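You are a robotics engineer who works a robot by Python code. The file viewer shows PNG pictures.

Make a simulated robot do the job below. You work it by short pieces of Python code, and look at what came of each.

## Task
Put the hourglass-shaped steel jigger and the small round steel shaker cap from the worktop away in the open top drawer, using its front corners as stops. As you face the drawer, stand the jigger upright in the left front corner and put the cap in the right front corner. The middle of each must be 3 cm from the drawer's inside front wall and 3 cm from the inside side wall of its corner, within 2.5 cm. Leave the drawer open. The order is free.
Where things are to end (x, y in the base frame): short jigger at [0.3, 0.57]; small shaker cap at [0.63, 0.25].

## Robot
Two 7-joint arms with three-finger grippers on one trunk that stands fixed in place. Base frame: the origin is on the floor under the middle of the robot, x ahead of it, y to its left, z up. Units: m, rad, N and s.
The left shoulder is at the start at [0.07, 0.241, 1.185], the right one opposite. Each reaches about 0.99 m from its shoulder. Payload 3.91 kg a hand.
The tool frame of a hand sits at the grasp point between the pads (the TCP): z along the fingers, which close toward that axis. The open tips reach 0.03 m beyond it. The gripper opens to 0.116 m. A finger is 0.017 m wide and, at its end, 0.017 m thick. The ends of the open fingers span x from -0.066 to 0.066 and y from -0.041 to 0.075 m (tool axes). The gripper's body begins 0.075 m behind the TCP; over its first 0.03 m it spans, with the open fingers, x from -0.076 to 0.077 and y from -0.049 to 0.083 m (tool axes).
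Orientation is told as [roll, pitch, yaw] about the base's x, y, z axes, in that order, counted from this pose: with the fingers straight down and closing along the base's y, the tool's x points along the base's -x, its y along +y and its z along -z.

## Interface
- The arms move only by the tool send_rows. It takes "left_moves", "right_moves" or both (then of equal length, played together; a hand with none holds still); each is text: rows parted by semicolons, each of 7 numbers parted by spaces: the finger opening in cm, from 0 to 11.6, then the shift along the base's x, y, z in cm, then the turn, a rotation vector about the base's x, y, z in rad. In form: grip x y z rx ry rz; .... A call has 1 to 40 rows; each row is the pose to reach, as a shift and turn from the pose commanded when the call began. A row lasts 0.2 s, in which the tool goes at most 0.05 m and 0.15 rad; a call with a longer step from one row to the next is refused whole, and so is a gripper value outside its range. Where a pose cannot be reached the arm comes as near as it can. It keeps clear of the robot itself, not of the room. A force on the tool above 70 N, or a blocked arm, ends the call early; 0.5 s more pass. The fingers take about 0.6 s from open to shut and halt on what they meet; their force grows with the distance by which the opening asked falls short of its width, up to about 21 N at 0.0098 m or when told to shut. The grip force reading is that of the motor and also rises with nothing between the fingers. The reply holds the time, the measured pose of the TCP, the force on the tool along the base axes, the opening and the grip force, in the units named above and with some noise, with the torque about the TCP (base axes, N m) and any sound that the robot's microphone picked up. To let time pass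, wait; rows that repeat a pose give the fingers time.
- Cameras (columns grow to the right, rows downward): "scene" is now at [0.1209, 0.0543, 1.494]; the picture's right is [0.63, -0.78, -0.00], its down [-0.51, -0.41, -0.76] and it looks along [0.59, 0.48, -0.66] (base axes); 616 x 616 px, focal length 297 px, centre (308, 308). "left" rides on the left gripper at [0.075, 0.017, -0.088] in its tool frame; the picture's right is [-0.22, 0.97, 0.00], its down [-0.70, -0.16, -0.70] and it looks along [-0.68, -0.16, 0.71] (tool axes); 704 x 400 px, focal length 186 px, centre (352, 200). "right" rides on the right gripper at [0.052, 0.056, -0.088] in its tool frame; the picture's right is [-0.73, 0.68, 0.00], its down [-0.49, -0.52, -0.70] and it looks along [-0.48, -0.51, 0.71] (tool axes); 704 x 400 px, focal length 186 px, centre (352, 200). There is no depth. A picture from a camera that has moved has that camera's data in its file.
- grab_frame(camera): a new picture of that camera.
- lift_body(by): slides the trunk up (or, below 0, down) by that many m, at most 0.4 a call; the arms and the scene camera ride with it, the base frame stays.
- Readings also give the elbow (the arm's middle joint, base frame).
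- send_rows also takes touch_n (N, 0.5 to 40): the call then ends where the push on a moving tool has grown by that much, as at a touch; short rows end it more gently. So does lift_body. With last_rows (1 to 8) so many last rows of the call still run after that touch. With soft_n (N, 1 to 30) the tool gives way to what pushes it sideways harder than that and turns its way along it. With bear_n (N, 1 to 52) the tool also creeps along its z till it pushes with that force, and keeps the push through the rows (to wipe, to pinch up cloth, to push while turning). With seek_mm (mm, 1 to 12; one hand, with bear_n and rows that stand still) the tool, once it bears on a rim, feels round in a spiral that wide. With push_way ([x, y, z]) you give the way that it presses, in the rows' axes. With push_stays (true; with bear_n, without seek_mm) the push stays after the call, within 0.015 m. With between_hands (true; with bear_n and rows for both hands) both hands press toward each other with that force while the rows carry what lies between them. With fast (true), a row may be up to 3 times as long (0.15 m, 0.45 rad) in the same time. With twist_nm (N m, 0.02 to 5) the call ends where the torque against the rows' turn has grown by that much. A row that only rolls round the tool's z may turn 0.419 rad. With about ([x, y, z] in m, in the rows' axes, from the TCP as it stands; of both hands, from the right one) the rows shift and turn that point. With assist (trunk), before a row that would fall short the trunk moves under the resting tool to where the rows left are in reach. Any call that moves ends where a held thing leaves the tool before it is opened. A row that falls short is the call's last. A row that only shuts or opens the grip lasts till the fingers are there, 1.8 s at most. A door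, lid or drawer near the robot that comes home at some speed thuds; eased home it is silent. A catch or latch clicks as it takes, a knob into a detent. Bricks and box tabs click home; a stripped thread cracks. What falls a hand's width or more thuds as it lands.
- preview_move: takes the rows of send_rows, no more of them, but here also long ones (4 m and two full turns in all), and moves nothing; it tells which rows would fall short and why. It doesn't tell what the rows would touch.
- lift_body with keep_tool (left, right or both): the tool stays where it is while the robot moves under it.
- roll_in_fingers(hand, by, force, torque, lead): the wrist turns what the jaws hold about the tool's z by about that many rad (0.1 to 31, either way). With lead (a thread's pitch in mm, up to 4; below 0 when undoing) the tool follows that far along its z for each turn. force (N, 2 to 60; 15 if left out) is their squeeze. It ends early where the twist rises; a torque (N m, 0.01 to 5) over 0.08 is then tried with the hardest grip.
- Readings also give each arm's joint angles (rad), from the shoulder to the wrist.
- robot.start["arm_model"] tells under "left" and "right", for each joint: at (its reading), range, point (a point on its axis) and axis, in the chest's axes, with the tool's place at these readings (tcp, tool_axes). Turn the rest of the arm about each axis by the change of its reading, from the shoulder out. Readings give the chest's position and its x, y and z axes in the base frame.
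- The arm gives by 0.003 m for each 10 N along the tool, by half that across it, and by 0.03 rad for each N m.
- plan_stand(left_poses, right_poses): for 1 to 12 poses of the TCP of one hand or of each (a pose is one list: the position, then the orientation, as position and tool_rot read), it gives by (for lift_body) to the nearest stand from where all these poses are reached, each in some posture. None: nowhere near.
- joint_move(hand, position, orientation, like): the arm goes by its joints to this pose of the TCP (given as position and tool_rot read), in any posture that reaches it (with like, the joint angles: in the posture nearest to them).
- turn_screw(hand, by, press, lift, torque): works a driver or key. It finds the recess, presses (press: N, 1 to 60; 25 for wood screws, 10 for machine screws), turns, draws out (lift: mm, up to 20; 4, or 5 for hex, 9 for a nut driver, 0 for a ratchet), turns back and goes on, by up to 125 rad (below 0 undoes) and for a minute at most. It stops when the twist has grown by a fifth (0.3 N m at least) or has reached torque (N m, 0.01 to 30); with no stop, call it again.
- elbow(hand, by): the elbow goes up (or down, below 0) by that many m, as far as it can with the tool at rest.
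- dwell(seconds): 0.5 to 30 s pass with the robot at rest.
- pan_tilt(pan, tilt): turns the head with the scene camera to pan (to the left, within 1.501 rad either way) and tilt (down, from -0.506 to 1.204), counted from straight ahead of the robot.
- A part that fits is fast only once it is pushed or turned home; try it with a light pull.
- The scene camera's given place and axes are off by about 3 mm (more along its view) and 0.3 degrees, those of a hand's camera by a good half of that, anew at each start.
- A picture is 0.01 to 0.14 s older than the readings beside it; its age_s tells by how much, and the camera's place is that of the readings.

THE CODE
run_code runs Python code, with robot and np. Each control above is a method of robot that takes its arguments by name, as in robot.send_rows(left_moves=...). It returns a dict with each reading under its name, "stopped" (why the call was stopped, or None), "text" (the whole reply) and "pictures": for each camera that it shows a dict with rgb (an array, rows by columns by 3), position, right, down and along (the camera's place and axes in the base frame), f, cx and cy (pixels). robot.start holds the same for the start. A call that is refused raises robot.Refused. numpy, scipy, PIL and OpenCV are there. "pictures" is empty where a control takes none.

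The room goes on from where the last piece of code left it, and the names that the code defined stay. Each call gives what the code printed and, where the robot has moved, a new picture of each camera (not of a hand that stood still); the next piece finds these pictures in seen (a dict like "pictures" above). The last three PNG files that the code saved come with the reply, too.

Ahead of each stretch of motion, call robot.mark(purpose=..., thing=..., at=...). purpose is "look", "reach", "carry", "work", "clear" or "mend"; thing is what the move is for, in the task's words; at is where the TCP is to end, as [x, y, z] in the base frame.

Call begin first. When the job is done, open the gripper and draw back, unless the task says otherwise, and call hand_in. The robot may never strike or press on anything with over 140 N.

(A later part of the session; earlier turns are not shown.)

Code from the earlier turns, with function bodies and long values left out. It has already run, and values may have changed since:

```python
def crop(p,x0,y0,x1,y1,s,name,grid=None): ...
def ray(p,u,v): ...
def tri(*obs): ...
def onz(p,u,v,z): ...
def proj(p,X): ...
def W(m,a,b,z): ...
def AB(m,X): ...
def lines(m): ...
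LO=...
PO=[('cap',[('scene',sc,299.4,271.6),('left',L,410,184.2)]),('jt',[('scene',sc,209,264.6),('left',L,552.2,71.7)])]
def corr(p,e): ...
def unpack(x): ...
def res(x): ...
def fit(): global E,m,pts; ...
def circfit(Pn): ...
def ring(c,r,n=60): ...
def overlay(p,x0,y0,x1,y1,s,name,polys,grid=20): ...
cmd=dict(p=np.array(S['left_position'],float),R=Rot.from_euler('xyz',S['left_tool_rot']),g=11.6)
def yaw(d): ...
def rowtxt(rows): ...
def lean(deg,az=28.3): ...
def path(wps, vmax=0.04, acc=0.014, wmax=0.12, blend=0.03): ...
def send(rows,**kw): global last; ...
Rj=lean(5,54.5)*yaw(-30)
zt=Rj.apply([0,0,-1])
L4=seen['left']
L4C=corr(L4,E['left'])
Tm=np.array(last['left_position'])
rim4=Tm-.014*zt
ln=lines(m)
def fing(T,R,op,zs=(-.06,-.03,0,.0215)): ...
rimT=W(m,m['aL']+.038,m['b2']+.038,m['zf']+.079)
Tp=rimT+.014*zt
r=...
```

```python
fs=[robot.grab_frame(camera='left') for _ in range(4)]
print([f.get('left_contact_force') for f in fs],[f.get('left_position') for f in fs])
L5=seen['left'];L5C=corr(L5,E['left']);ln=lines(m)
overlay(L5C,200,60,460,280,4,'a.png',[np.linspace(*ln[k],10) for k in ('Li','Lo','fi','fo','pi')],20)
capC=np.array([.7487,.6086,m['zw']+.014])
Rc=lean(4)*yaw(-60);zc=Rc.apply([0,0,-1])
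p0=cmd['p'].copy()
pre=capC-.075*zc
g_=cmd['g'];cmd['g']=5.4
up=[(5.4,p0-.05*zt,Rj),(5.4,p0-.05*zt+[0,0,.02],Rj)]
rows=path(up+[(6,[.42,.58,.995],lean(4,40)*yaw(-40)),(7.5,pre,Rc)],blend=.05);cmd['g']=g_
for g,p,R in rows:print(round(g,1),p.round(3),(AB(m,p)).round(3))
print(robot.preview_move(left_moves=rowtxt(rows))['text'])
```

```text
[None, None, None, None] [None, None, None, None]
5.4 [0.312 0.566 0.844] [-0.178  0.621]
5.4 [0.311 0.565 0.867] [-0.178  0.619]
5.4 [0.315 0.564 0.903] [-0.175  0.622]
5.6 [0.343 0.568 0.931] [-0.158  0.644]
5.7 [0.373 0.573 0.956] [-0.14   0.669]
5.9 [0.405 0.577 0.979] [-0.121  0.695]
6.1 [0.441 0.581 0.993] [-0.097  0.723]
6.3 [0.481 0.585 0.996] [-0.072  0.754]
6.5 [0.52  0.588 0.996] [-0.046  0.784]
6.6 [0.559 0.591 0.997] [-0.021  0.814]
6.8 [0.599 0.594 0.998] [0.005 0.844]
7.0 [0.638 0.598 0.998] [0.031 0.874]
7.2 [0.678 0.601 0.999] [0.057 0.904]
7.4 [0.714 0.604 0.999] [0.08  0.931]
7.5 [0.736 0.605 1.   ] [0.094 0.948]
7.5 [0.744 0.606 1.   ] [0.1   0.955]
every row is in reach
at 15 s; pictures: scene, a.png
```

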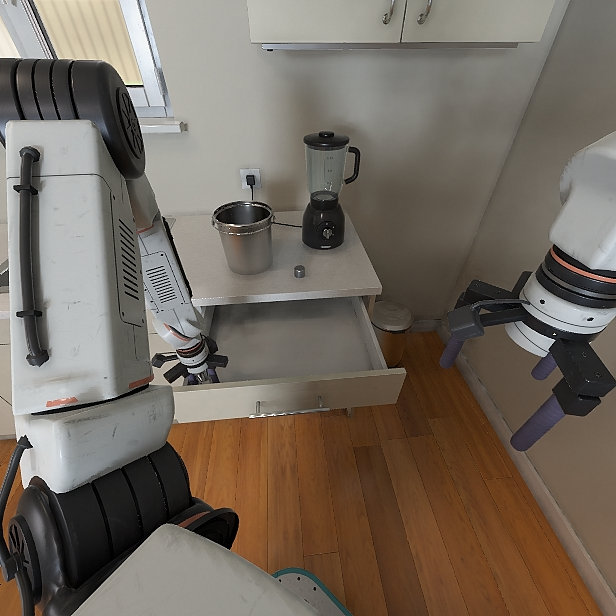

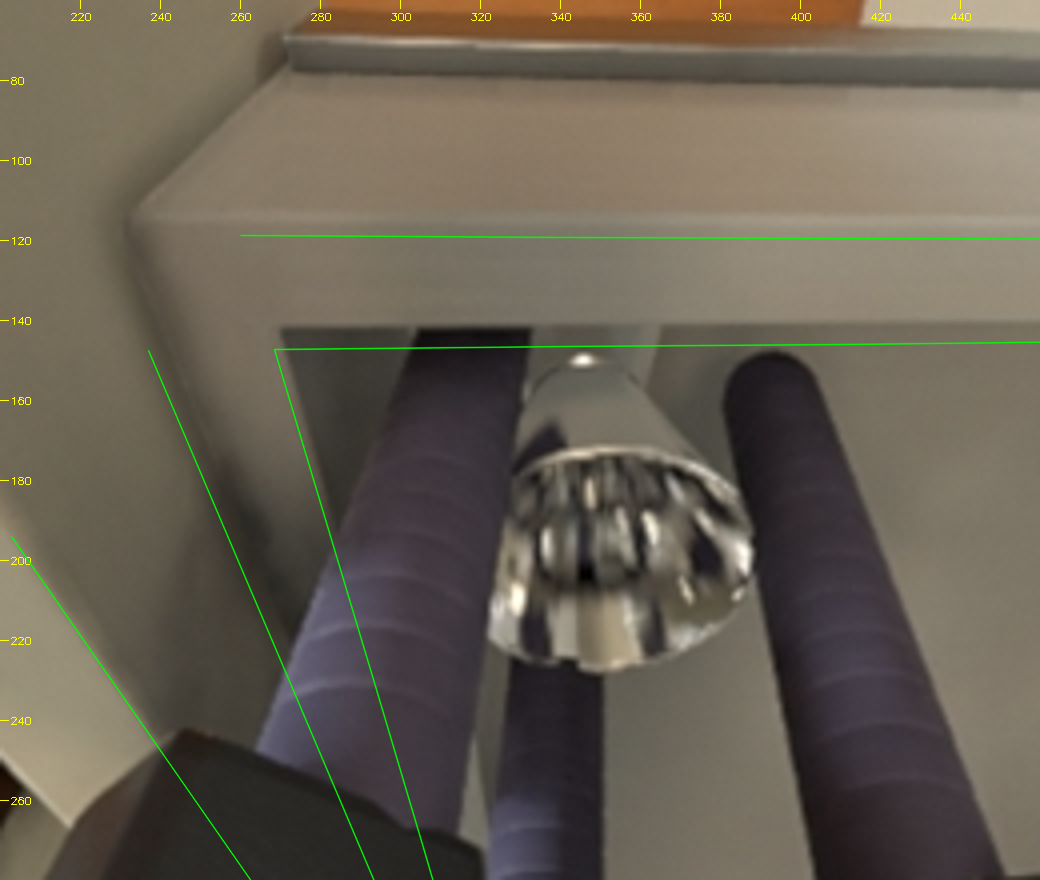

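```python
s5C=corr(seen['scene'],E['scene']);zw=m['zw']
bl=circfit([onz(s5C,u,v,zw) for u,v in [(302,238),(305,244),(313,248),(322,249.2),(333,247.8),(341,243.5),(344,238)]]);print('blender',bl)
bk=circfit([onz(s5C,u,v,zw) for u,v in [(229.5,268),(237,273),(247,274.6),(260,272.5),(269,267.5),(272.7,262)]]);print('bucket',bk)
B=bl[0][:2];K=bk[0][:2]
overlay(s5C,200,120,380,290,6,'a.png',[ring([*B,z],r_) for z,r_ in((zw,bl[0][2]),(1.03,.07),(1.2,.07),(1.28,.075))]+[ring([*K,1.09],.1),ring([*K,1.06],.11)],10)
def handpts(T,R):
    P=[]
    for ang in (90,210,330):
        d=np.array([np.cos(np.radians(ang)),np.sin(np.radians(ang)),0]);n=np.array([-d[1],d[0],0])
        P+=[d*.083+s*n*.013+[0,0,z] for s in(-1,1) for z in(.075,.1)]
    d=np.array([-.975,.221,0]);n=np.array([-d[1],d[0],0])
    P+=[d*.1+s*n*.015+[0,0,z] for s in(-1,1) for z in(.08,.11)]
    return np.array(T)+R.apply(np.array(P))
def clr(T,R):
    H=handpts(T,R)[:,:2];return round(np.linalg.norm(H-K,axis=1).min()-.11,3),round(np.linalg.norm(H-B,axis=1).min()-.075,3)
for y_ in range(-60,70,10):
    print(y_,[clr([.7487,.6086,.947],lean(4,az)*yaw(y_)) for az in(28,45)])
Tr=np.array(last['right_position']);d=np.array([-.68,.732,0]);n=np.array([-d[1],d[0],0])
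overlay(s5C,420,250,560,390,6,'b.png',[[Tr+d*rr+s*n*.015+[0,0,z] for rr,s in((.07,-1),(.1,-1),(.1,1),(.07,1),(.07,-1))] for z in(.08,.11)],10)
```

```text
blender (array([1.0032, 0.7024, 0.0849]), 0.0026)
bucket (array([0.6984, 0.7973, 0.0793]), 0.0005)
-60 [(np.float64(-0.014), np.float64(0.118)), (np.float64(-0.012), np.float64(0.117))]
-50 [(np.float64(-0.014), np.float64(0.12)), (np.float64(-0.012), np.float64(0.119))]
-40 [(np.float64(-0.007), np.float64(0.125)), (np.float64(-0.006), np.float64(0.125))]
-30 [(np.float64(0.004), np.float64(0.134)), (np.float64(0.005), np.float64(0.133))]
-20 [(np.float64(0.015), np.float64(0.145)), (np.float64(0.017), np.float64(0.144))]
-10 [(np.float64(0.007), np.float64(0.158)), (np.float64(0.009), np.float64(0.157))]
0 [(np.float64(0.003), np.float64(0.146)), (np.float64(0.004), np.float64(0.146))]
10 [(np.float64(0.003), np.float64(0.135)), (np.float64(0.005), np.float64(0.134))]
20 [(np.float64(0.003), np.float64(0.126)), (np.float64(0.004), np.float64(0.126))]
30 [(np.float64(0.004), np.float64(0.12)), (np.float64(0.005), np.float64(0.12))]
40 [(np.float64(0.009), np.float64(0.118)), (np.float64(0.011), np.float64(0.117))]
50 [(np.float64(0.018), np.float64(0.119)), (np.float64(0.019), np.float64(0.118))]
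60 [(np.float64(0.03), np.float64(0.118)), (np.float64(0.031), np.float64(0.117))]
at 15 s; pictures: a.png, b.png
```

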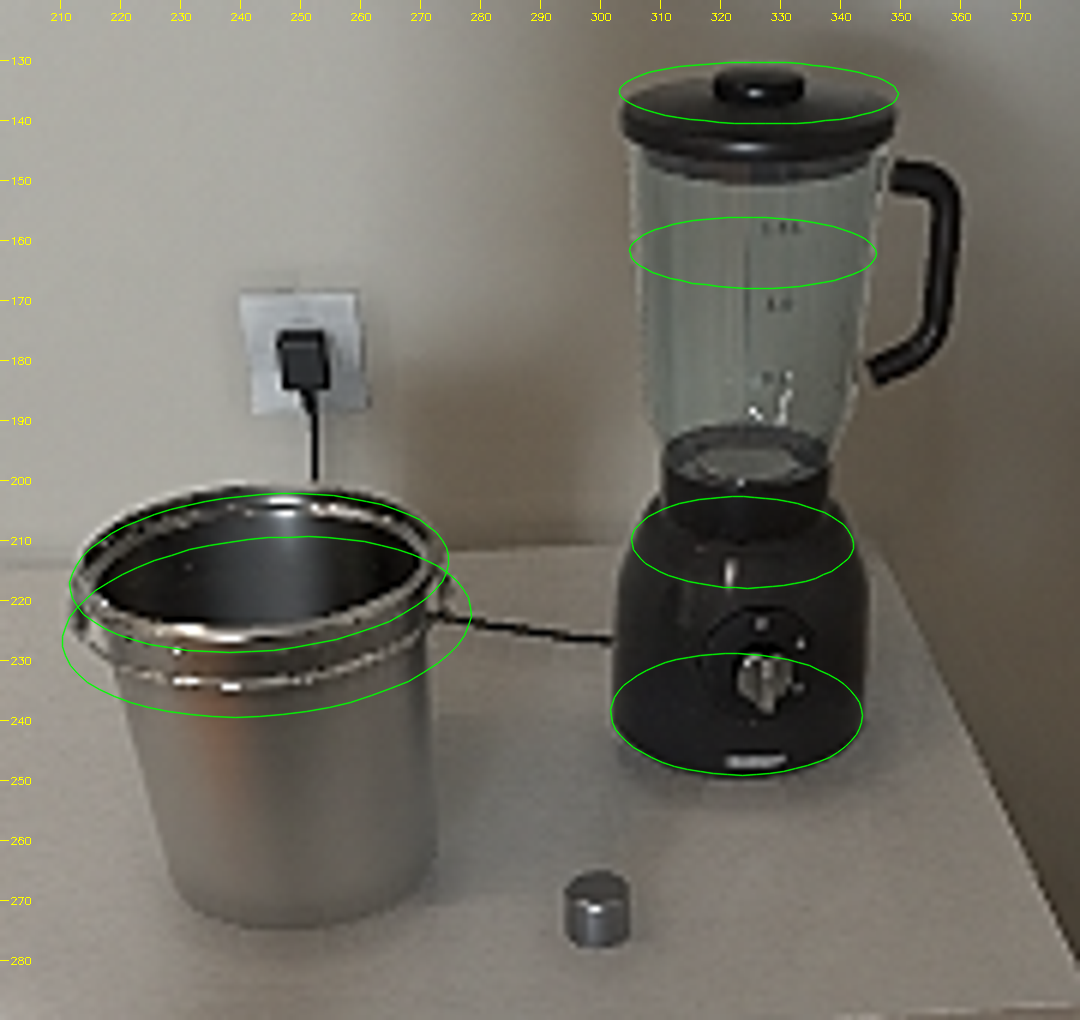

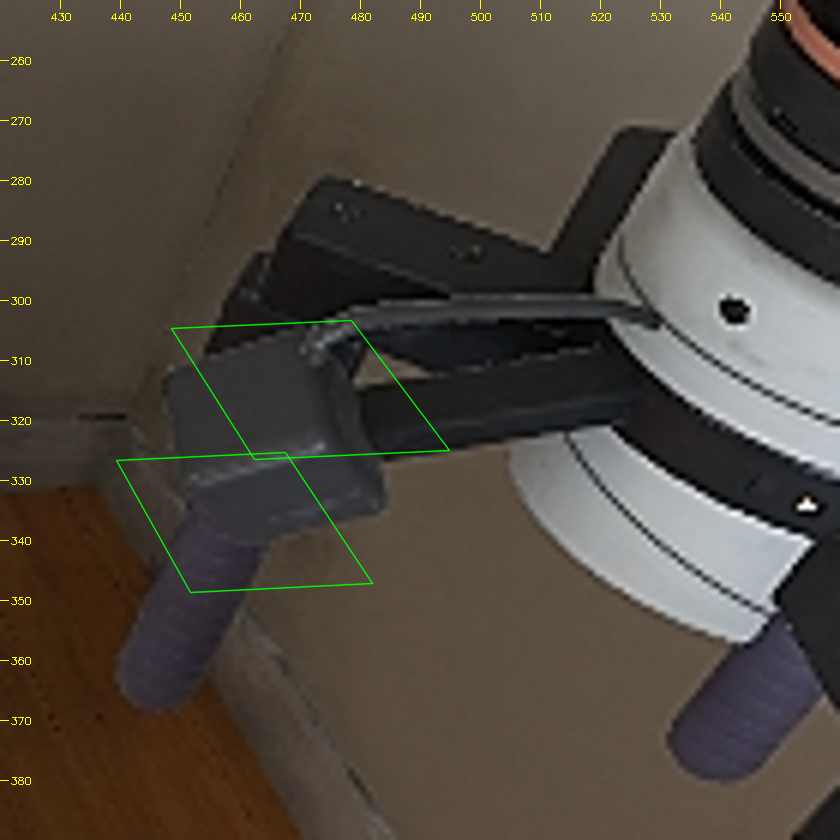

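```python
Rc=lean(4)*yaw(-20);zc=Rc.apply([0,0,-1]);pre=capC-.07*zc
p0=cmd['p'].copy()
robot.mark(purpose='clear',thing='steel jigger',at=(p0-.062*zt).tolist())
r=send([(5.4,p0,Rj)])
if r['stopped'] is None and r['left_opening']>.05:
    r=send(path([(5.4,p0-.062*zt+[.0007,.001,0],Rj)],vmax=.025,acc=.012))
    L6=robot.grab_frame(camera='left')['pictures']['left'];crop(L6,240,40,460,220,5,'a.png',20)
    rows=path([(5.6,[.335,.562,.96],Rj),(6.5,[.665,.55,.995],Rc),(7,pre,Rc)],blend=.06)
    cl=min(clr(p,R)[0] for g,p,R in rows);pv=robot.preview_move(left_moves=rowtxt(rows))['text'];print(cl,pv,[(AB(m,p)[1].round(3),p[2].round(3)) for g,p,R in rows])
    if r['stopped'] is None and cl>.01 and 'every row' in pv:
        robot.mark(purpose='reach',thing='small shaker cap',at=(capC-.022*zc).tolist())
        r=send(rows)
```

```text
stopped: None
time: 15.8
left_position: [0.3127, 0.5673, 0.8336]
left_tool_rot: [0.087, -0.008, -0.523]
left_contact_force: [0.3, -0.2, -0.2]
left_mean force: [-0.03, -0.03, 0.41]
left_moment: [-0.01, -0.02, 0.01]
left_opening: 0.054
left_gripper_force: 0.0
left_joint angles: [2.616, 0.559, -0.785, 2.197, 0.302, -0.131, -1.681]
left_elbow: [0.2413, 0.4583, 1.4347]
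left joints allow a turn about the tool's z of: [2.793, -5.411]
trunk travel left (down, up): [-0.723, 0.117]
chest position: [0.0037, 0.0019, 1.1858]
chest axes: [[1.0, 0.0, -0.0031], [0.0, 1.0, -0.0015], [0.0031, 0.0015, 1.0]]
head pan, tilt: [0.681, 0.712]
stopped: None
time: 17.3
left_position: [0.3089, 0.5644, 0.8944]
left_tool_rot: [0.087, -0.008, -0.523]
left_contact_force: [-0.3, 0.4, 0.4]
left_moment: [0.04, 0.01, 0.0]
left_opening: 0.054
left_gripper_force: 0.0
left_joint angles: [2.737, 0.41, -0.859, 2.257, 0.319, -0.274, -1.618]
left_elbow: [0.2202, 0.4113, 1.4799]
left joints allow a turn about the tool's z of: [2.269, -5.236]
trunk travel left (down, up): [-0.723, 0.117]
chest position: [0.0035, 0.0017, 1.1858]
chest axes: [[1.0, 0.0, -0.003], [0.0, 1.0, -0.0014], [0.003, 0.0014, 1.0]]
head pan, tilt: [0.681, 0.712]
0.015 every row is in reach [(np.float64(0.62), np.float64(0.905)), (np.float64(0.626), np.float64(0.926)), (np.float64(0.642), np.float64(0.953)), (np.float64(0.667), np.float64(0.965)), (np.float64(0.693), np.float64(0.969)), (np.float64(0.72), np.float64(0.973)), (np.float64(0.746), np.float64(0.977)), (np.float64(0.772), np.float64(0.982)), (np.float64(0.799), np.float64(0.986)), (np.float64(0.825), np.float64(0.99)), (np.float64(0.855), np.float64(0.993)), (np.float64(0.891), np.float64(0.995)), (np.float64(0.925), np.float64(0.995)), (np.float64(0.947), np.float64(0.995)), (np.float64(0.955), np.float64(0.995))]
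stopped: None
time: 21.3
left_position: [0.7444, 0.6067, 0.9938]
left_tool_rot: [0.053, -0.044, -0.351]
left_contact_force: [0.0, 0.3, 0.2]
left_moment: [-0.03, 0.0, -0.02]
left_opening: 0.0691
left_gripper_force: 0.2
left_joint angles: [1.934, 0.387, -0.44, 0.581, 0.737, -1.515, -0.489]
left_elbow: [0.3991, 0.3966, 1.2798]
left joints allow a turn about the tool's z of: [2.618, -3.491]
trunk travel left (down, up): [-0.723, 0.117]
chest position: [0.0044, 0.0019, 1.1858]
chest axes: [[1.0, 0.0, -0.0044], [0.0, 1.0, -0.0014], [0.0044, 0.0014, 1.0]]
head pan, tilt: [0.681, 0.712]
at 21 s; pictures: scene, left, a.png
```

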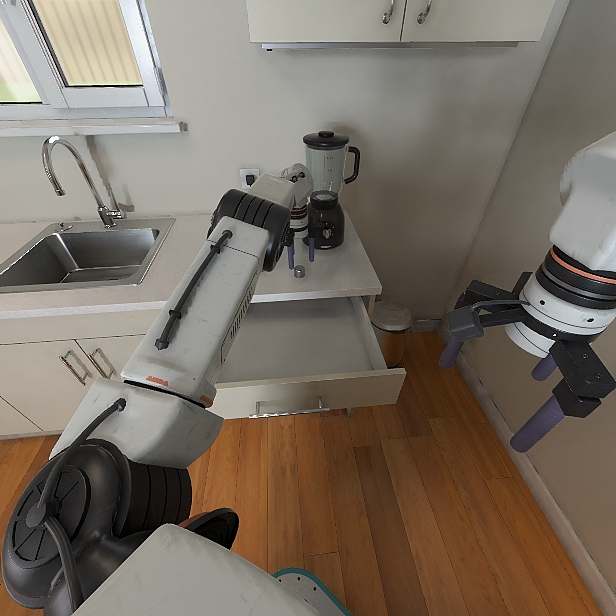

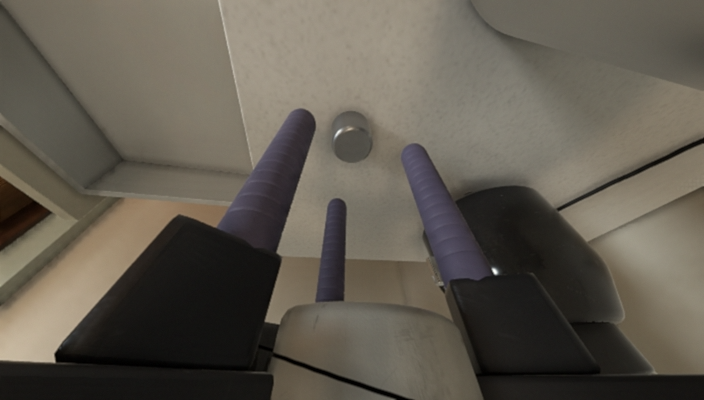

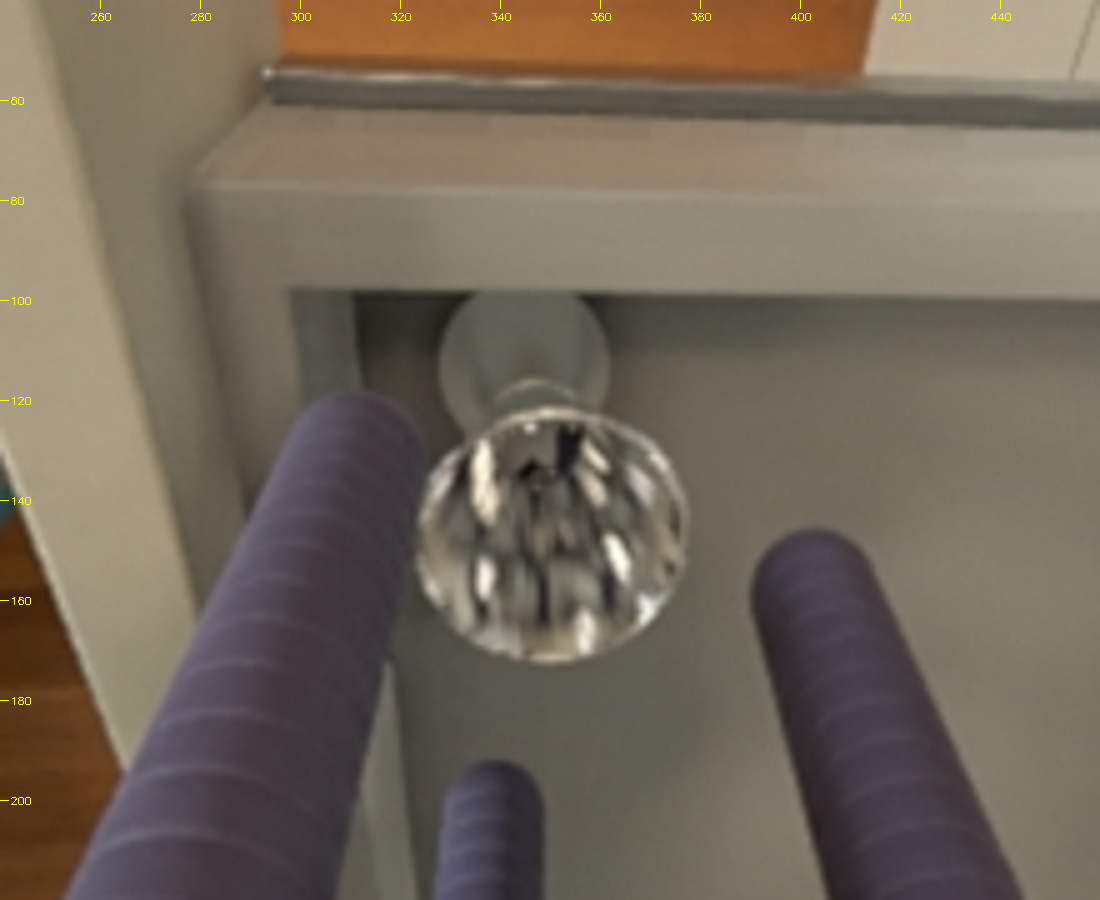

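```python
L6C=corr(L6,E['left'])
cj=circfit([onz(L6C,u,v,.8485) for u,v in [(323.5,148),(330,130),(350,121.7),(370,128.5),(378,145),(370,163.5),(350,172.3),(330,165)]]);print('jigger',cj,AB(m,cj[0])-[m['aL'],m['b2']],AB(m,cj[0])-AB(m,onz(L6C,297.5,97.5,m['zs'])))
L7=seen['left'];L7C=corr(L7,E['left'])
overlay(L7C,315,100,390,175,12,'a.png',[ring([.7487,.6086,zw],.018),ring([.7487,.6086,zw+.028],.018)],10)
ln=lines(m)
overlay(L7C,0,60,280,320,4,'b.png',[np.linspace(*ln[k],10)[(5 if k[0] in 'fp' else 0):] for k in ('Ri','Ro','Rf','fi','fo','ff','pi','po')],20)
crop(L7,0,60,280,320,4,'c.png',20)
```

```text
jigger (array([0.3103, 0.5651, 0.0222]), 0.0005) [0.03747885 0.03640041] [0.03727492 0.03612036]
at 21 s; pictures: a.png, b.png, c.png
```

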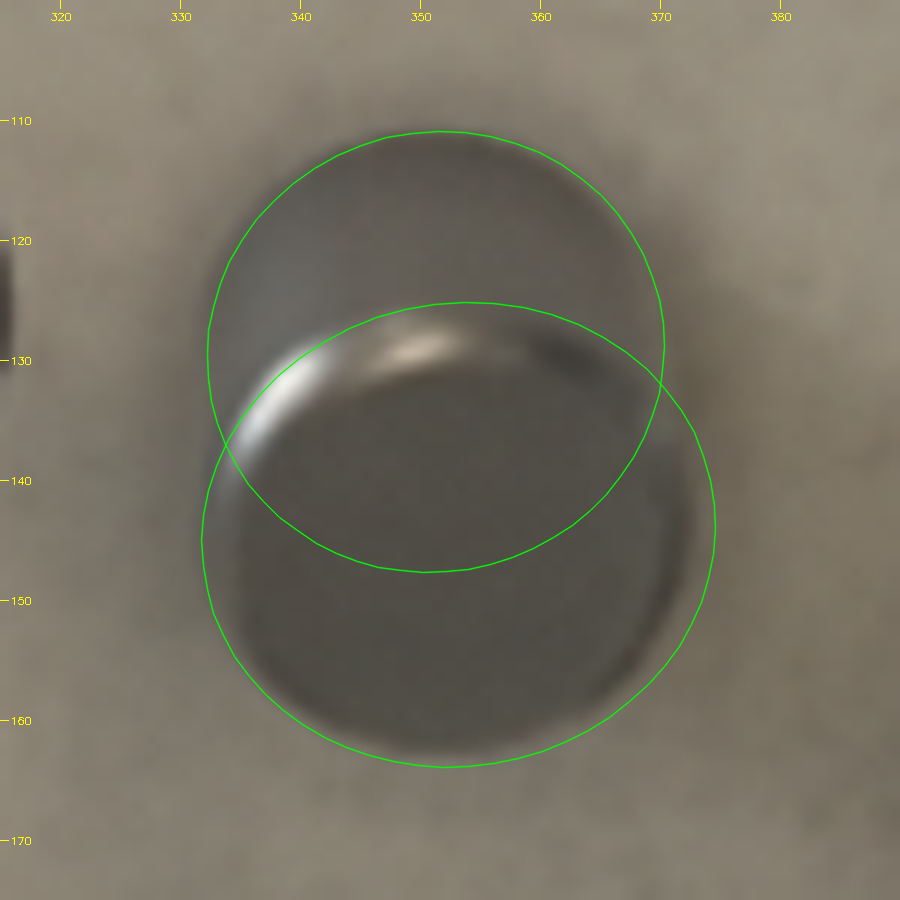

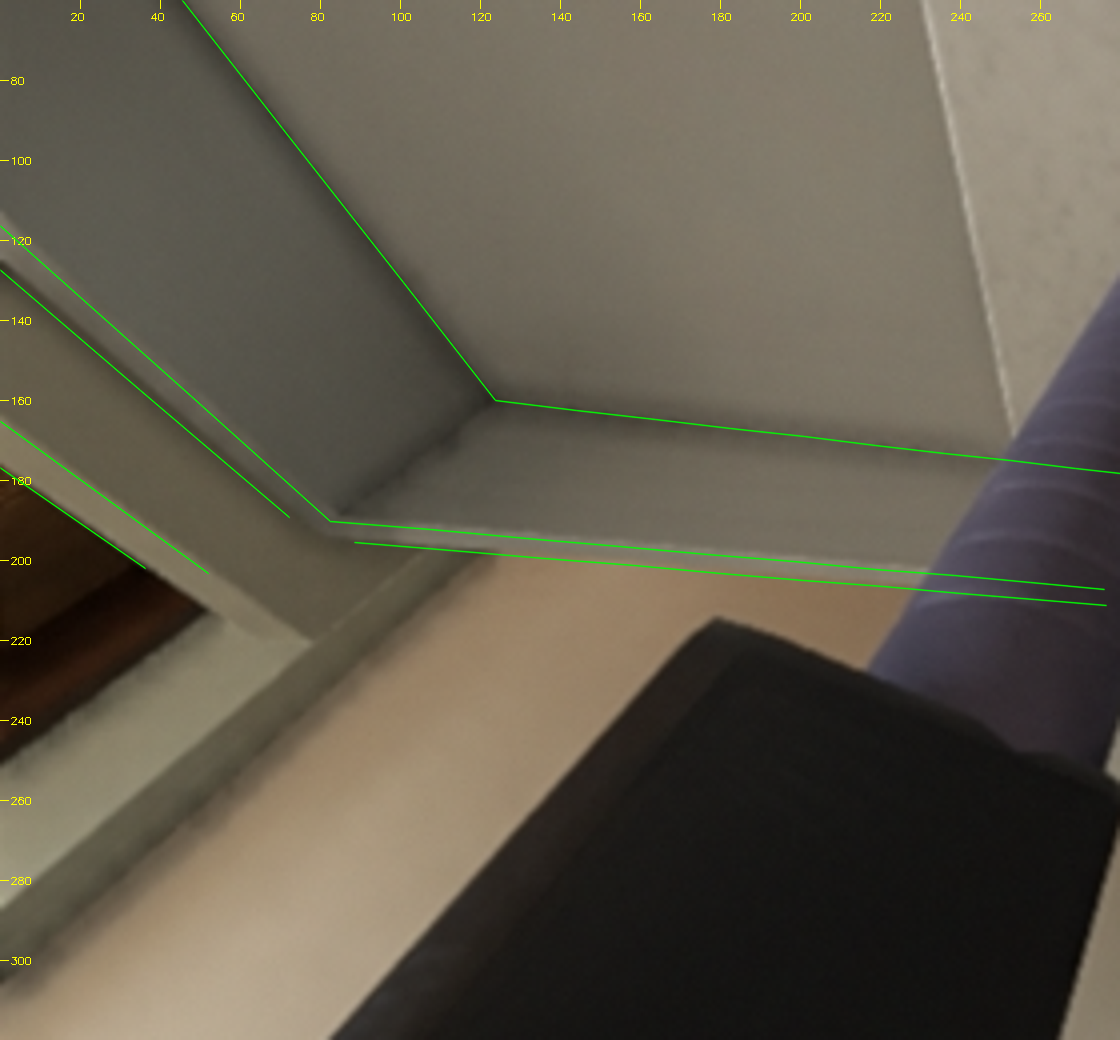

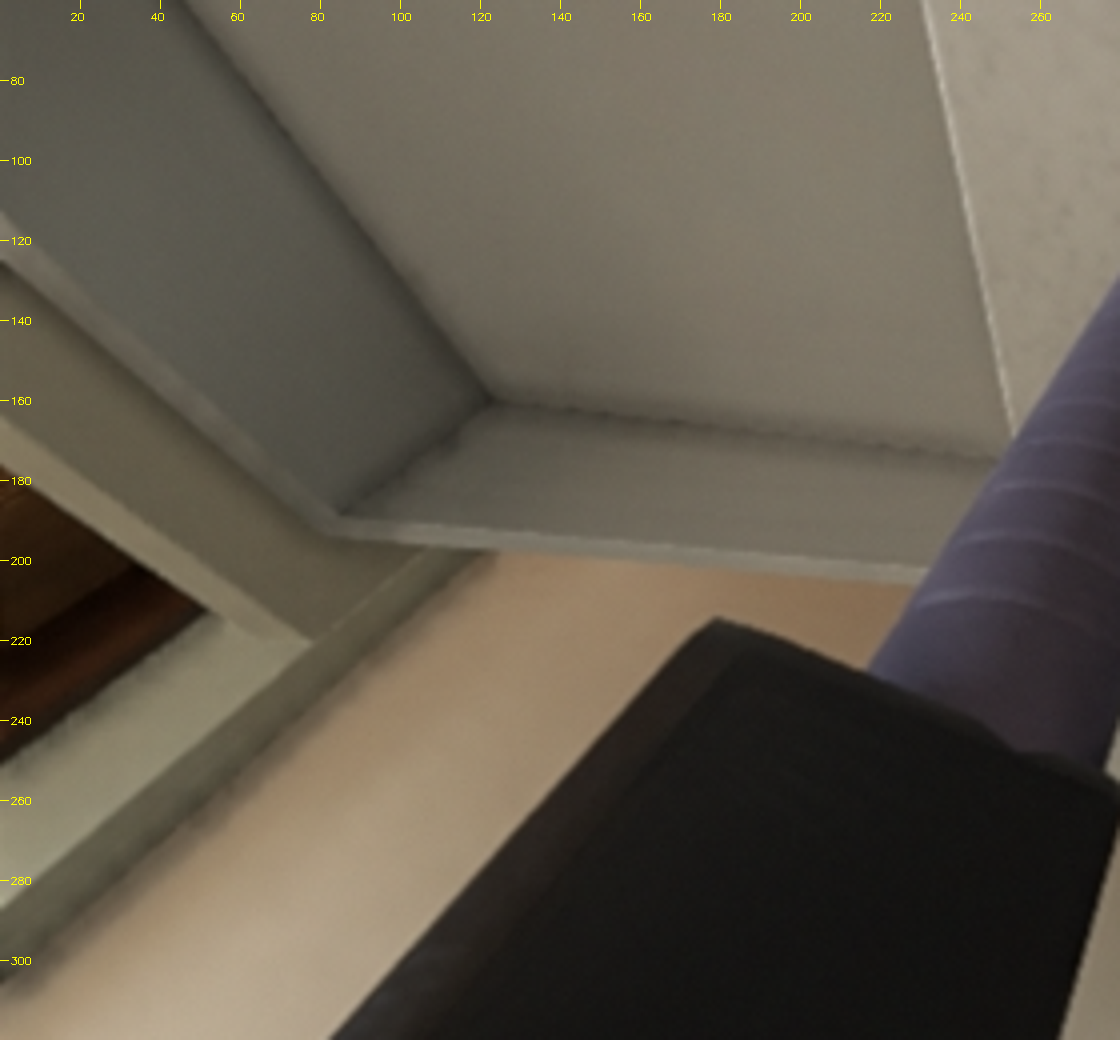

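```python
cmd['p']=np.array(last['left_position'],float)
gc=capC-.0225*zc;print(gc)
robot.mark(purpose='reach',thing='small shaker cap',at=gc.tolist())
r=send(path([(5.5,gc,Rc)],vmax=.02,acc=.008))
if r['stopped'] is None and np.linalg.norm(r['left_contact_force'])<3:
    r=send([(2.4,gc,Rc)])
```

```text
[0.74731807 0.60785591 0.94729386]
stopped: None
time: 22.7
left_position: [0.7472, 0.6076, 0.9464]
left_tool_rot: [0.056, -0.046, -0.352]
left_contact_force: [-0.1, 0.5, 0.2]
left_moment: [0.01, 0.03, 0.02]
left_opening: 0.0565
left_gripper_force: 0.1
left_joint angles: [1.854, 0.398, -0.419, 0.56, 0.728, -1.445, -0.517]
left_elbow: [0.4007, 0.3974, 1.2518]
left joints allow a turn about the tool's z of: [2.618, -3.491]
trunk travel left (down, up): [-0.723, 0.117]
chest position: [0.0045, 0.002, 1.1858]
chest axes: [[1.0, 0.0, -0.0045], [0.0, 1.0, -0.0015], [0.0045, 0.0015, 1.0]]
head pan, tilt: [0.681, 0.712]
stopped: None
time: 23.2
left_position: [0.7473, 0.6073, 0.9468]
left_tool_rot: [0.054, -0.045, -0.353]
left_contact_force: [-1.3, 0.8, 0.1]
left_mean force: [0.07, -0.41, 0.0]
left_moment: [0.01, 0.0, -0.03]
left_opening: 0.0373
left_gripper_force: 21.2
left_joint angles: [1.852, 0.398, -0.417, 0.555, 0.73, -1.45, -0.515]
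left_elbow: [0.3977, 0.3945, 1.2516]
left joints allow a turn about the tool's z of: [2.618, -3.491]
trunk travel left (down, up): [-0.723, 0.117]
chest position: [0.0045, 0.002, 1.1858]
chest axes: [[1.0, 0.0, -0.0045], [0.0, 1.0, -0.0014], [0.0045, 0.0014, 1.0]]
head pan, tilt: [0.681, 0.712]
at 23 s; pictures: scene, left
```

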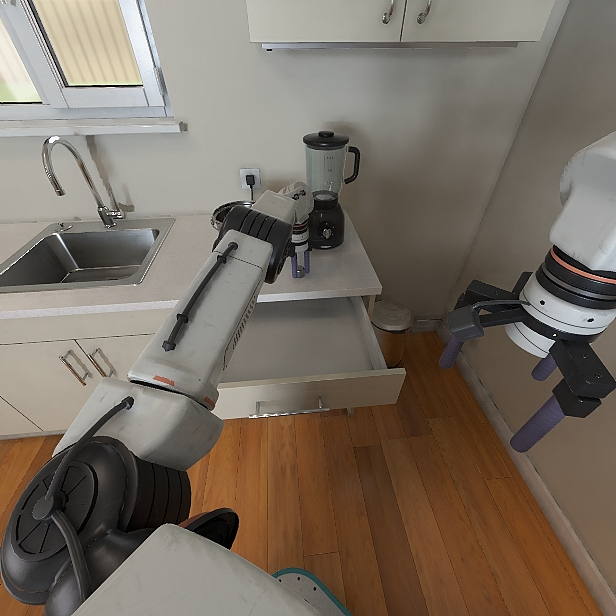

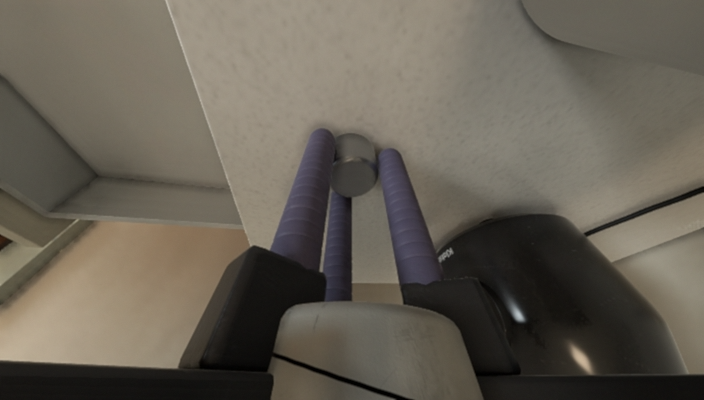

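```python
L8=seen['left']
Rp=yaw(-60);tc=W(m,m['aR']-.037,m['b2']+.037,.8055);print(tc)
rows=path([(2.4,gc+[-.004,-.006,.036],Rc),(2.4,[.715,.52,.985],lean(3)*yaw(-25)),(2.4,[tc[0]+.005,tc[1]+.015,.955],Rp),(2.4,[tc[0],tc[1],.9],Rp)],blend=.04)
cl=min(clr(p,R)[0] for g,p,R in rows);pv=robot.preview_move(left_moves=rowtxt(rows))['text'];print(cl,pv,[(float(AB(m,p)[1].round(3)),float(p[2].round(3))) for g,p,R in rows])
if cl>.01 and 'every row' in pv:
    robot.mark(purpose='carry',thing='small shaker cap',at=tc.tolist())
    r=send(rows)
```

```text
[0.62168527 0.25595437 0.8055    ]
0.016 every row is in reach [(0.956, 0.956), (0.948, 0.976), (0.917, 0.984), (0.883, 0.984), (0.849, 0.982), (0.815, 0.978), (0.781, 0.973), (0.748, 0.969), (0.714, 0.965), (0.68, 0.961), (0.647, 0.953), (0.627, 0.928), (0.622, 0.908), (0.62, 0.9)]
stopped: None
time: 27.1
left_position: [0.6193, 0.2562, 0.8993]
left_tool_rot: [-0.002, -0.001, -1.042]
left_contact_force: [-0.1, 0.3, -0.8]
left_moment: [0.03, 0.03, 0.02]
left_opening: 0.0373
left_gripper_force: 21.0
left_joint angles: [2.327, -0.162, -0.175, 1.705, 0.595, -0.782, -1.155]
left_elbow: [0.359, 0.1831, 1.4123]
left joints allow a turn about the tool's z of: [3.142, -1.047]
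trunk travel left (down, up): [-0.723, 0.117]
chest position: [0.0044, -0.0009, 1.1848]
chest axes: [[1.0, 0.0, -0.0041], [0.0, 1.0, -0.0001], [0.0041, 0.0001, 1.0]]
head pan, tilt: [0.681, 0.712]
at 27 s; pictures: scene, left
```

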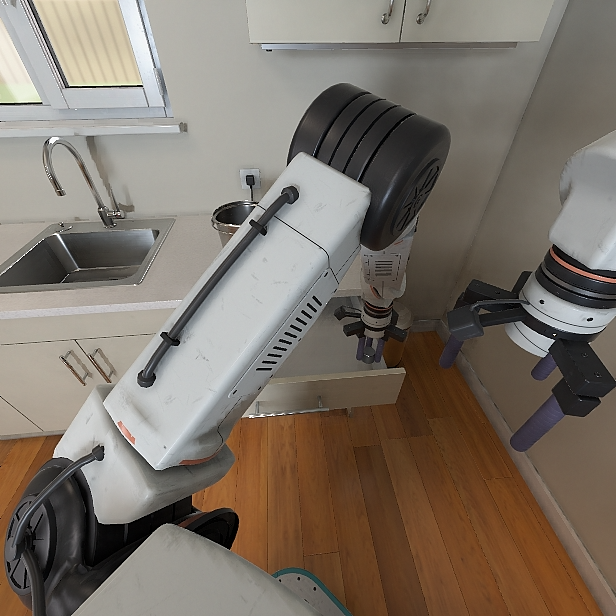

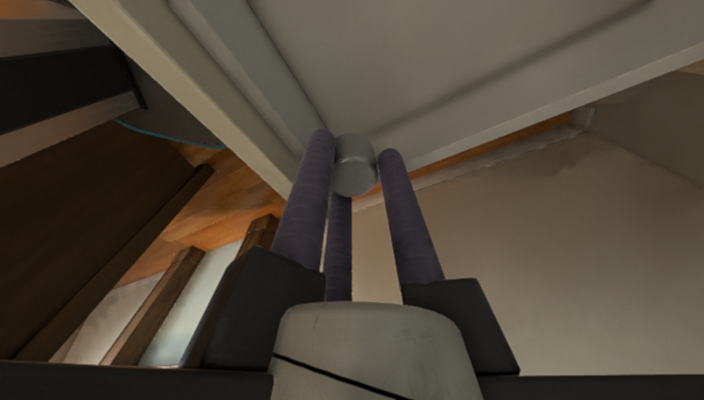

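```python
L9=seen['left'];L9C=corr(L9,E['left']);Tm=np.array(last['left_position'])
Q=dict(L9C);Q['rgb']=np.clip((L9['rgb'].astype(float)-40)*2.6,0,255)
ln=lines(m)
overlay(Q,140,0,560,240,3,'a.png',[np.linspace(*ln[k],10)[(6 if k[0] in 'fp' else 0):] for k in ('Ri','Ro','Rf','fi','fo','ff','pi','po')]+[ring(Tm-[0,0,.0365],.0185),ring(Tm-[0,0,.01],.018)],20)
crop(Q,140,0,560,240,3,'b.png',20)
overlay(Q,315,120,395,210,10,'c.png',[ring(Tm-[0,0,.0365],.0185),ring(Tm-[0,0,.01],.018)],10)
print(AB(m,Tm)-[m['aR'],m['b2']])
```

```text
[-0.03886372  0.03549123]
at 27 s; pictures: a.png, b.png, c.png
```

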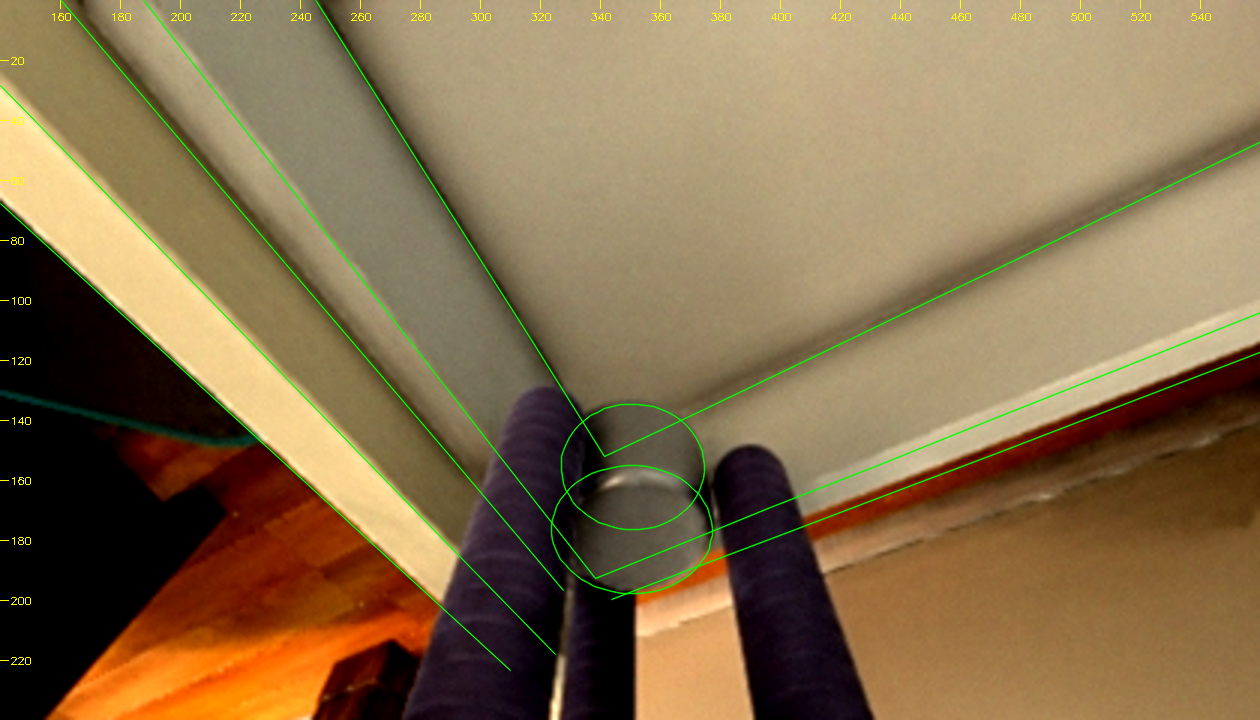

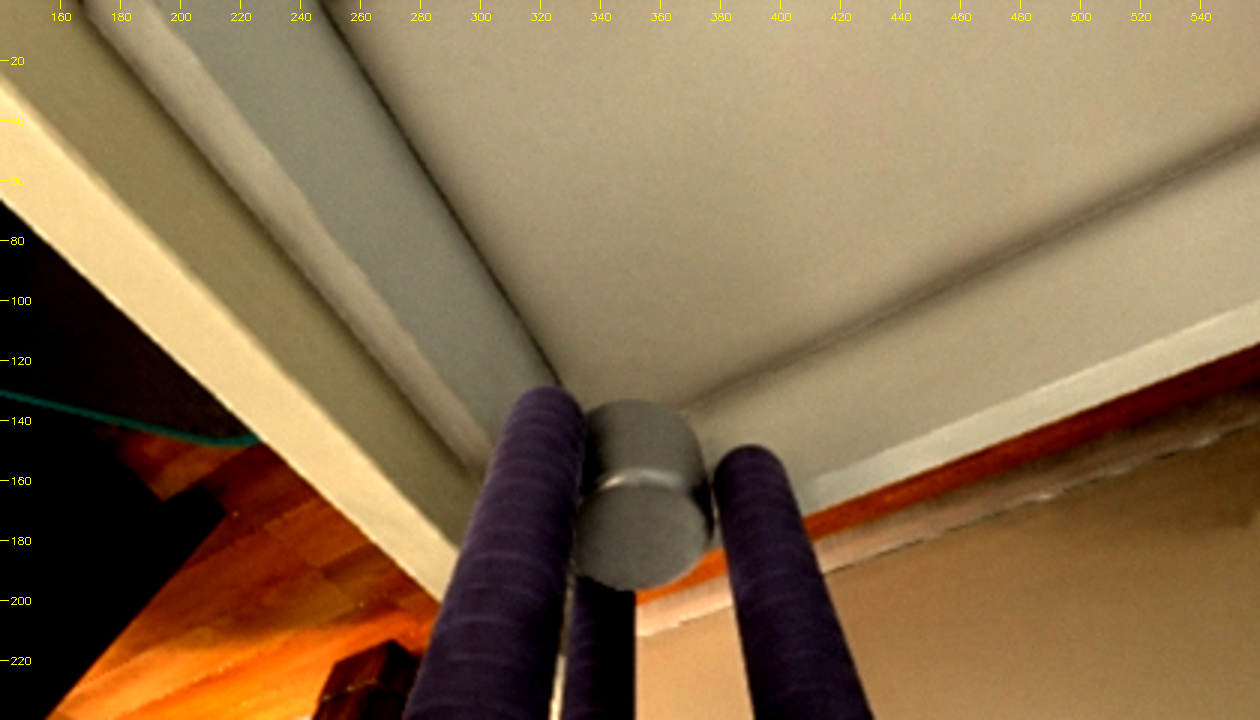

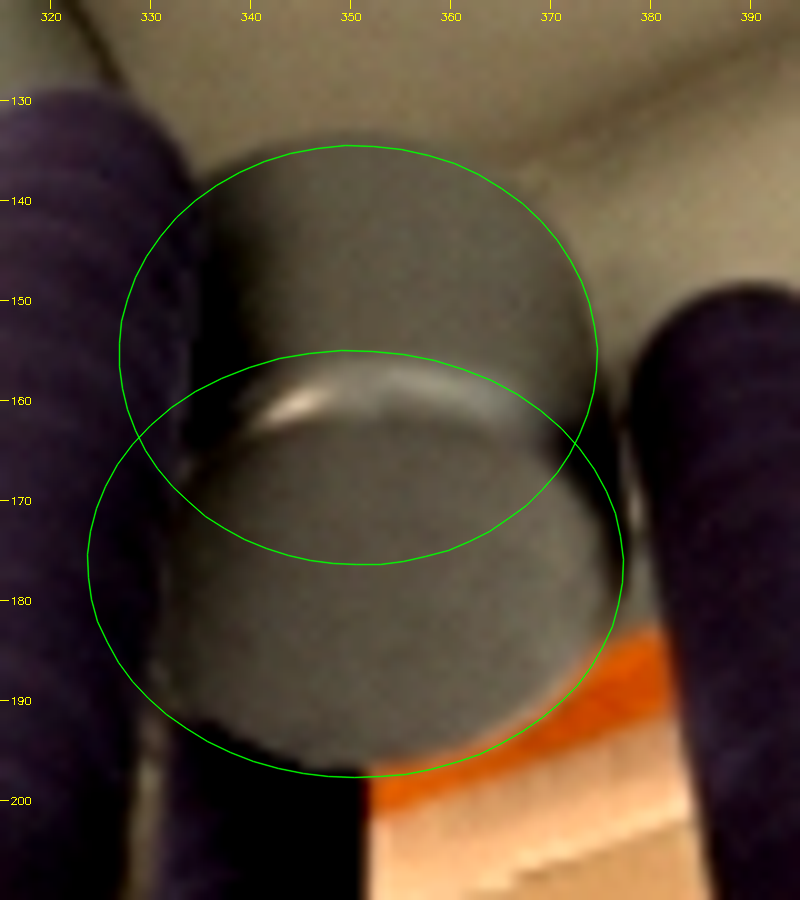

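```python
aR=np.mean([AB(m,onz(L9C,u,v,.847))[0] for u,v in[(407,160.5),(560,100.3)]]);b2=np.mean([AB(m,onz(L9C,u,v,.847))[1] for u,v in[(193,0),(304,148)]]);print(aR,b2,m['aR'],m['b2'])
cmd['p']=Tm.copy()
tc=W(m,aR-.036,b2+.036,.806);print(tc)
robot.mark(purpose='carry',thing='small shaker cap',at=tc.tolist())
r=send(path([(2.4,tc+[0,0,.07],Rp),(2.4,tc+[0,0,.011],Rp)],vmax=.03,acc=.01))
print(AB(m,np.array(r['left_position']))-[aR,b2])
if r['stopped'] is None and np.linalg.norm(r['left_contact_force'])<3:
    r=send([(2.4,tc+[0,0,.011-.0016*i],Rp) for i in range(1,11)],touch_n=2.5)
```

```text
0.2935235787284056 0.5842397704339934 0.2970019472768719 0.5830033824497679
[0.62009564 0.25787043 0.806     ]
stopped: None
time: 28.8
left_position: [0.6231, 0.2573, 0.8174]
left_tool_rot: [-0.002, -0.001, -1.042]
left_contact_force: [0.1, -0.7, -0.2]
left_moment: [0.01, -0.02, 0.02]
left_opening: 0.0373
left_gripper_force: 21.0
left_joint angles: [2.154, -0.141, -0.168, 1.642, 0.59, -0.644, -1.216]
left_elbow: [0.3924, 0.1934, 1.3599]
left joints allow a turn about the tool's z of: [2.967, -1.396]
trunk travel left (down, up): [-0.723, 0.117]
chest position: [0.0045, -0.0008, 1.1843]
chest axes: [[1.0, 0.0, -0.0042], [0.0, 1.0, -0.0002], [0.0042, 0.0002, 1.0]]
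head pan, tilt: [0.681, 0.712]
[-0.03346839  0.03771537]
stopped: stopped in row 10 (left hand): the force on the tool changed by as much as was asked; the commanded pose now lies on the row's line, as far along as the tool got
time: 31.2
left_position: [0.6216, 0.2575, 0.8054]
left_tool_rot: [-0.002, -0.001, -1.042]
left_contact_force: [-1.6, 0.4, 0.2]
left_moment: [0.01, -0.03, -0.03]
left_opening: 0.0373
left_gripper_force: 21.1
left_joint angles: [2.128, -0.136, -0.164, 1.634, 0.585, -0.625, -1.222]
left_elbow: [0.4015, 0.1957, 1.3545]
left joints allow a turn about the tool's z of: [2.967, -1.396]
trunk travel left (down, up): [-0.722, 0.118]
chest position: [0.0049, 0.001, 1.1851]
chest axes: [[1.0, 0.0, -0.0042], [0.0, 1.0, -0.0001], [0.0042, 0.0001, 1.0]]
head pan, tilt: [0.681, 0.712]
stopped in row 10 (left hand): the force on the tool changed by as much as was asked; the commanded pose now lies on the row's line, as far along as the tool got
at 31 s; pictures: scene, left
```

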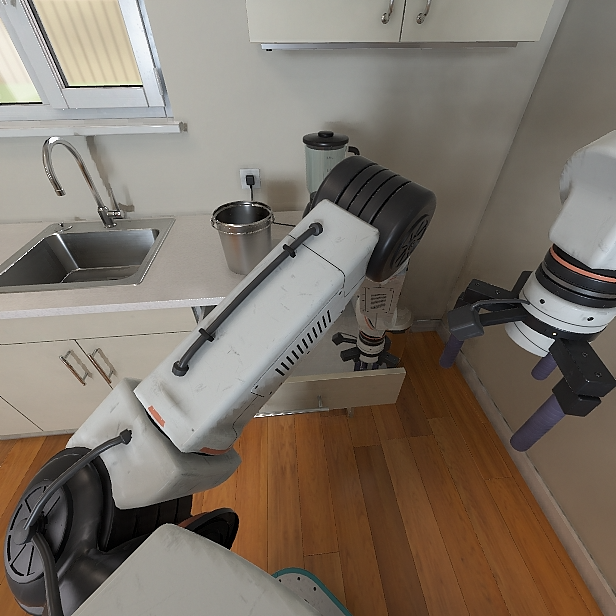

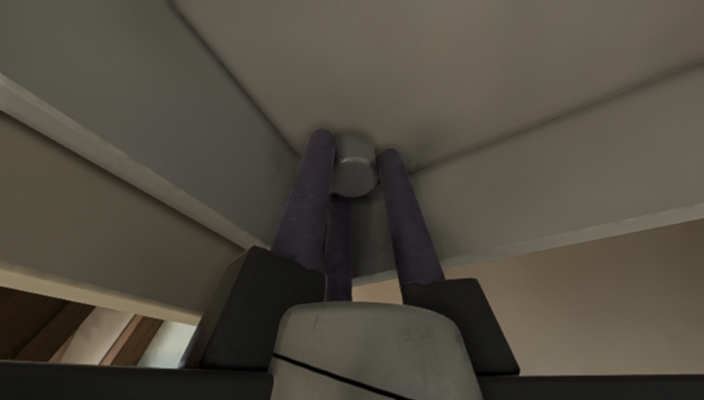

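```python
p0=cmd['p'].copy();end=np.array([.48,.52,1.17])
robot.mark(purpose='clear',thing='small shaker cap',at=end.tolist())
r=send([(4.8,p0,Rp)])
L10=robot.grab_frame(camera='left')['pictures']['left']
Q=dict(L10);Q['rgb']=np.clip((L10['rgb'].astype(float)-30)*2.6,0,255);crop(Q,270,90,440,240,6,'a.png',20)
if r['stopped'] is None and r['left_opening']>.044:
    rows=path([(4.8,p0+[0,0,.085],Rp),(5.5,p0+[0,0,.16],Rp),(11.6,end,yaw(-45))],blend=.04)
    pv=robot.preview_move(left_moves=rowtxt(rows))['text'];print(pv,[(round(g,1),float(p[2].round(3))) for g,p,R in rows])
    if 'every row' in pv: r=send(rows)
```

```text
stopped: None
time: 32.0
left_position: [0.6216, 0.2577, 0.8054]
left_tool_rot: [-0.002, -0.002, -1.051]
left_contact_force: [-0.3, 0.0, -0.1]
left_mean force: [-0.4, -0.16, 0.03]
left_moment: [-0.02, 0.0, 0.01]
left_opening: 0.0479
left_gripper_force: 0.1
left_joint angles: [2.128, -0.134, -0.162, 1.632, 0.579, -0.627, -1.229]
left_elbow: [0.3998, 0.1952, 1.3519]
left joints allow a turn about the tool's z of: [2.967, -1.396]
trunk travel left (down, up): [-0.722, 0.118]
chest position: [0.0049, 0.0011, 1.1852]
chest axes: [[1.0, 0.0, -0.0041], [0.0, 1.0, -0.0001], [0.0041, 0.0001, 1.0]]
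head pan, tilt: [0.681, 0.712]
every row is in reach [(np.float64(4.8), 0.815), (np.float64(4.8), 0.838), (np.float64(4.8), 0.874), (np.float64(5.0), 0.912), (np.float64(5.4), 0.95), (np.float64(6.0), 0.981), (np.float64(6.6), 1.004), (np.float64(7.3), 1.025), (np.float64(7.9), 1.047), (np.float64(8.6), 1.069), (np.float64(9.2), 1.09), (np.float64(9.9), 1.112), (np.float64(10.5), 1.134), (np.float64(11.1), 1.153), (np.float64(11.5), 1.165), (np.float64(11.6), 1.17)]
stopped: None
time: 36.3
left_position: [0.4806, 0.5202, 1.1693]
left_tool_rot: [0.0, -0.001, -0.786]
left_contact_force: [-0.3, 0.1, 0.0]
left_moment: [0.02, -0.03, 0.0]
left_opening: 0.1139
left_gripper_force: 0.0
left_joint angles: [2.852, 0.038, -0.679, 1.759, 0.545, -1.339, -1.147]
left_elbow: [0.1994, 0.2746, 1.5317]
left joints allow a turn about the tool's z of: [2.094, -4.363]
trunk travel left (down, up): [-0.722, 0.118]
chest position: [0.004, 0.0014, 1.1844]
chest axes: [[1.0, 0.0, -0.0034], [0.0, 1.0, -0.0009], [0.0034, 0.0009, 1.0]]
head pan, tilt: [0.681, 0.712]
at 36 s; pictures: scene, left, a.png
```

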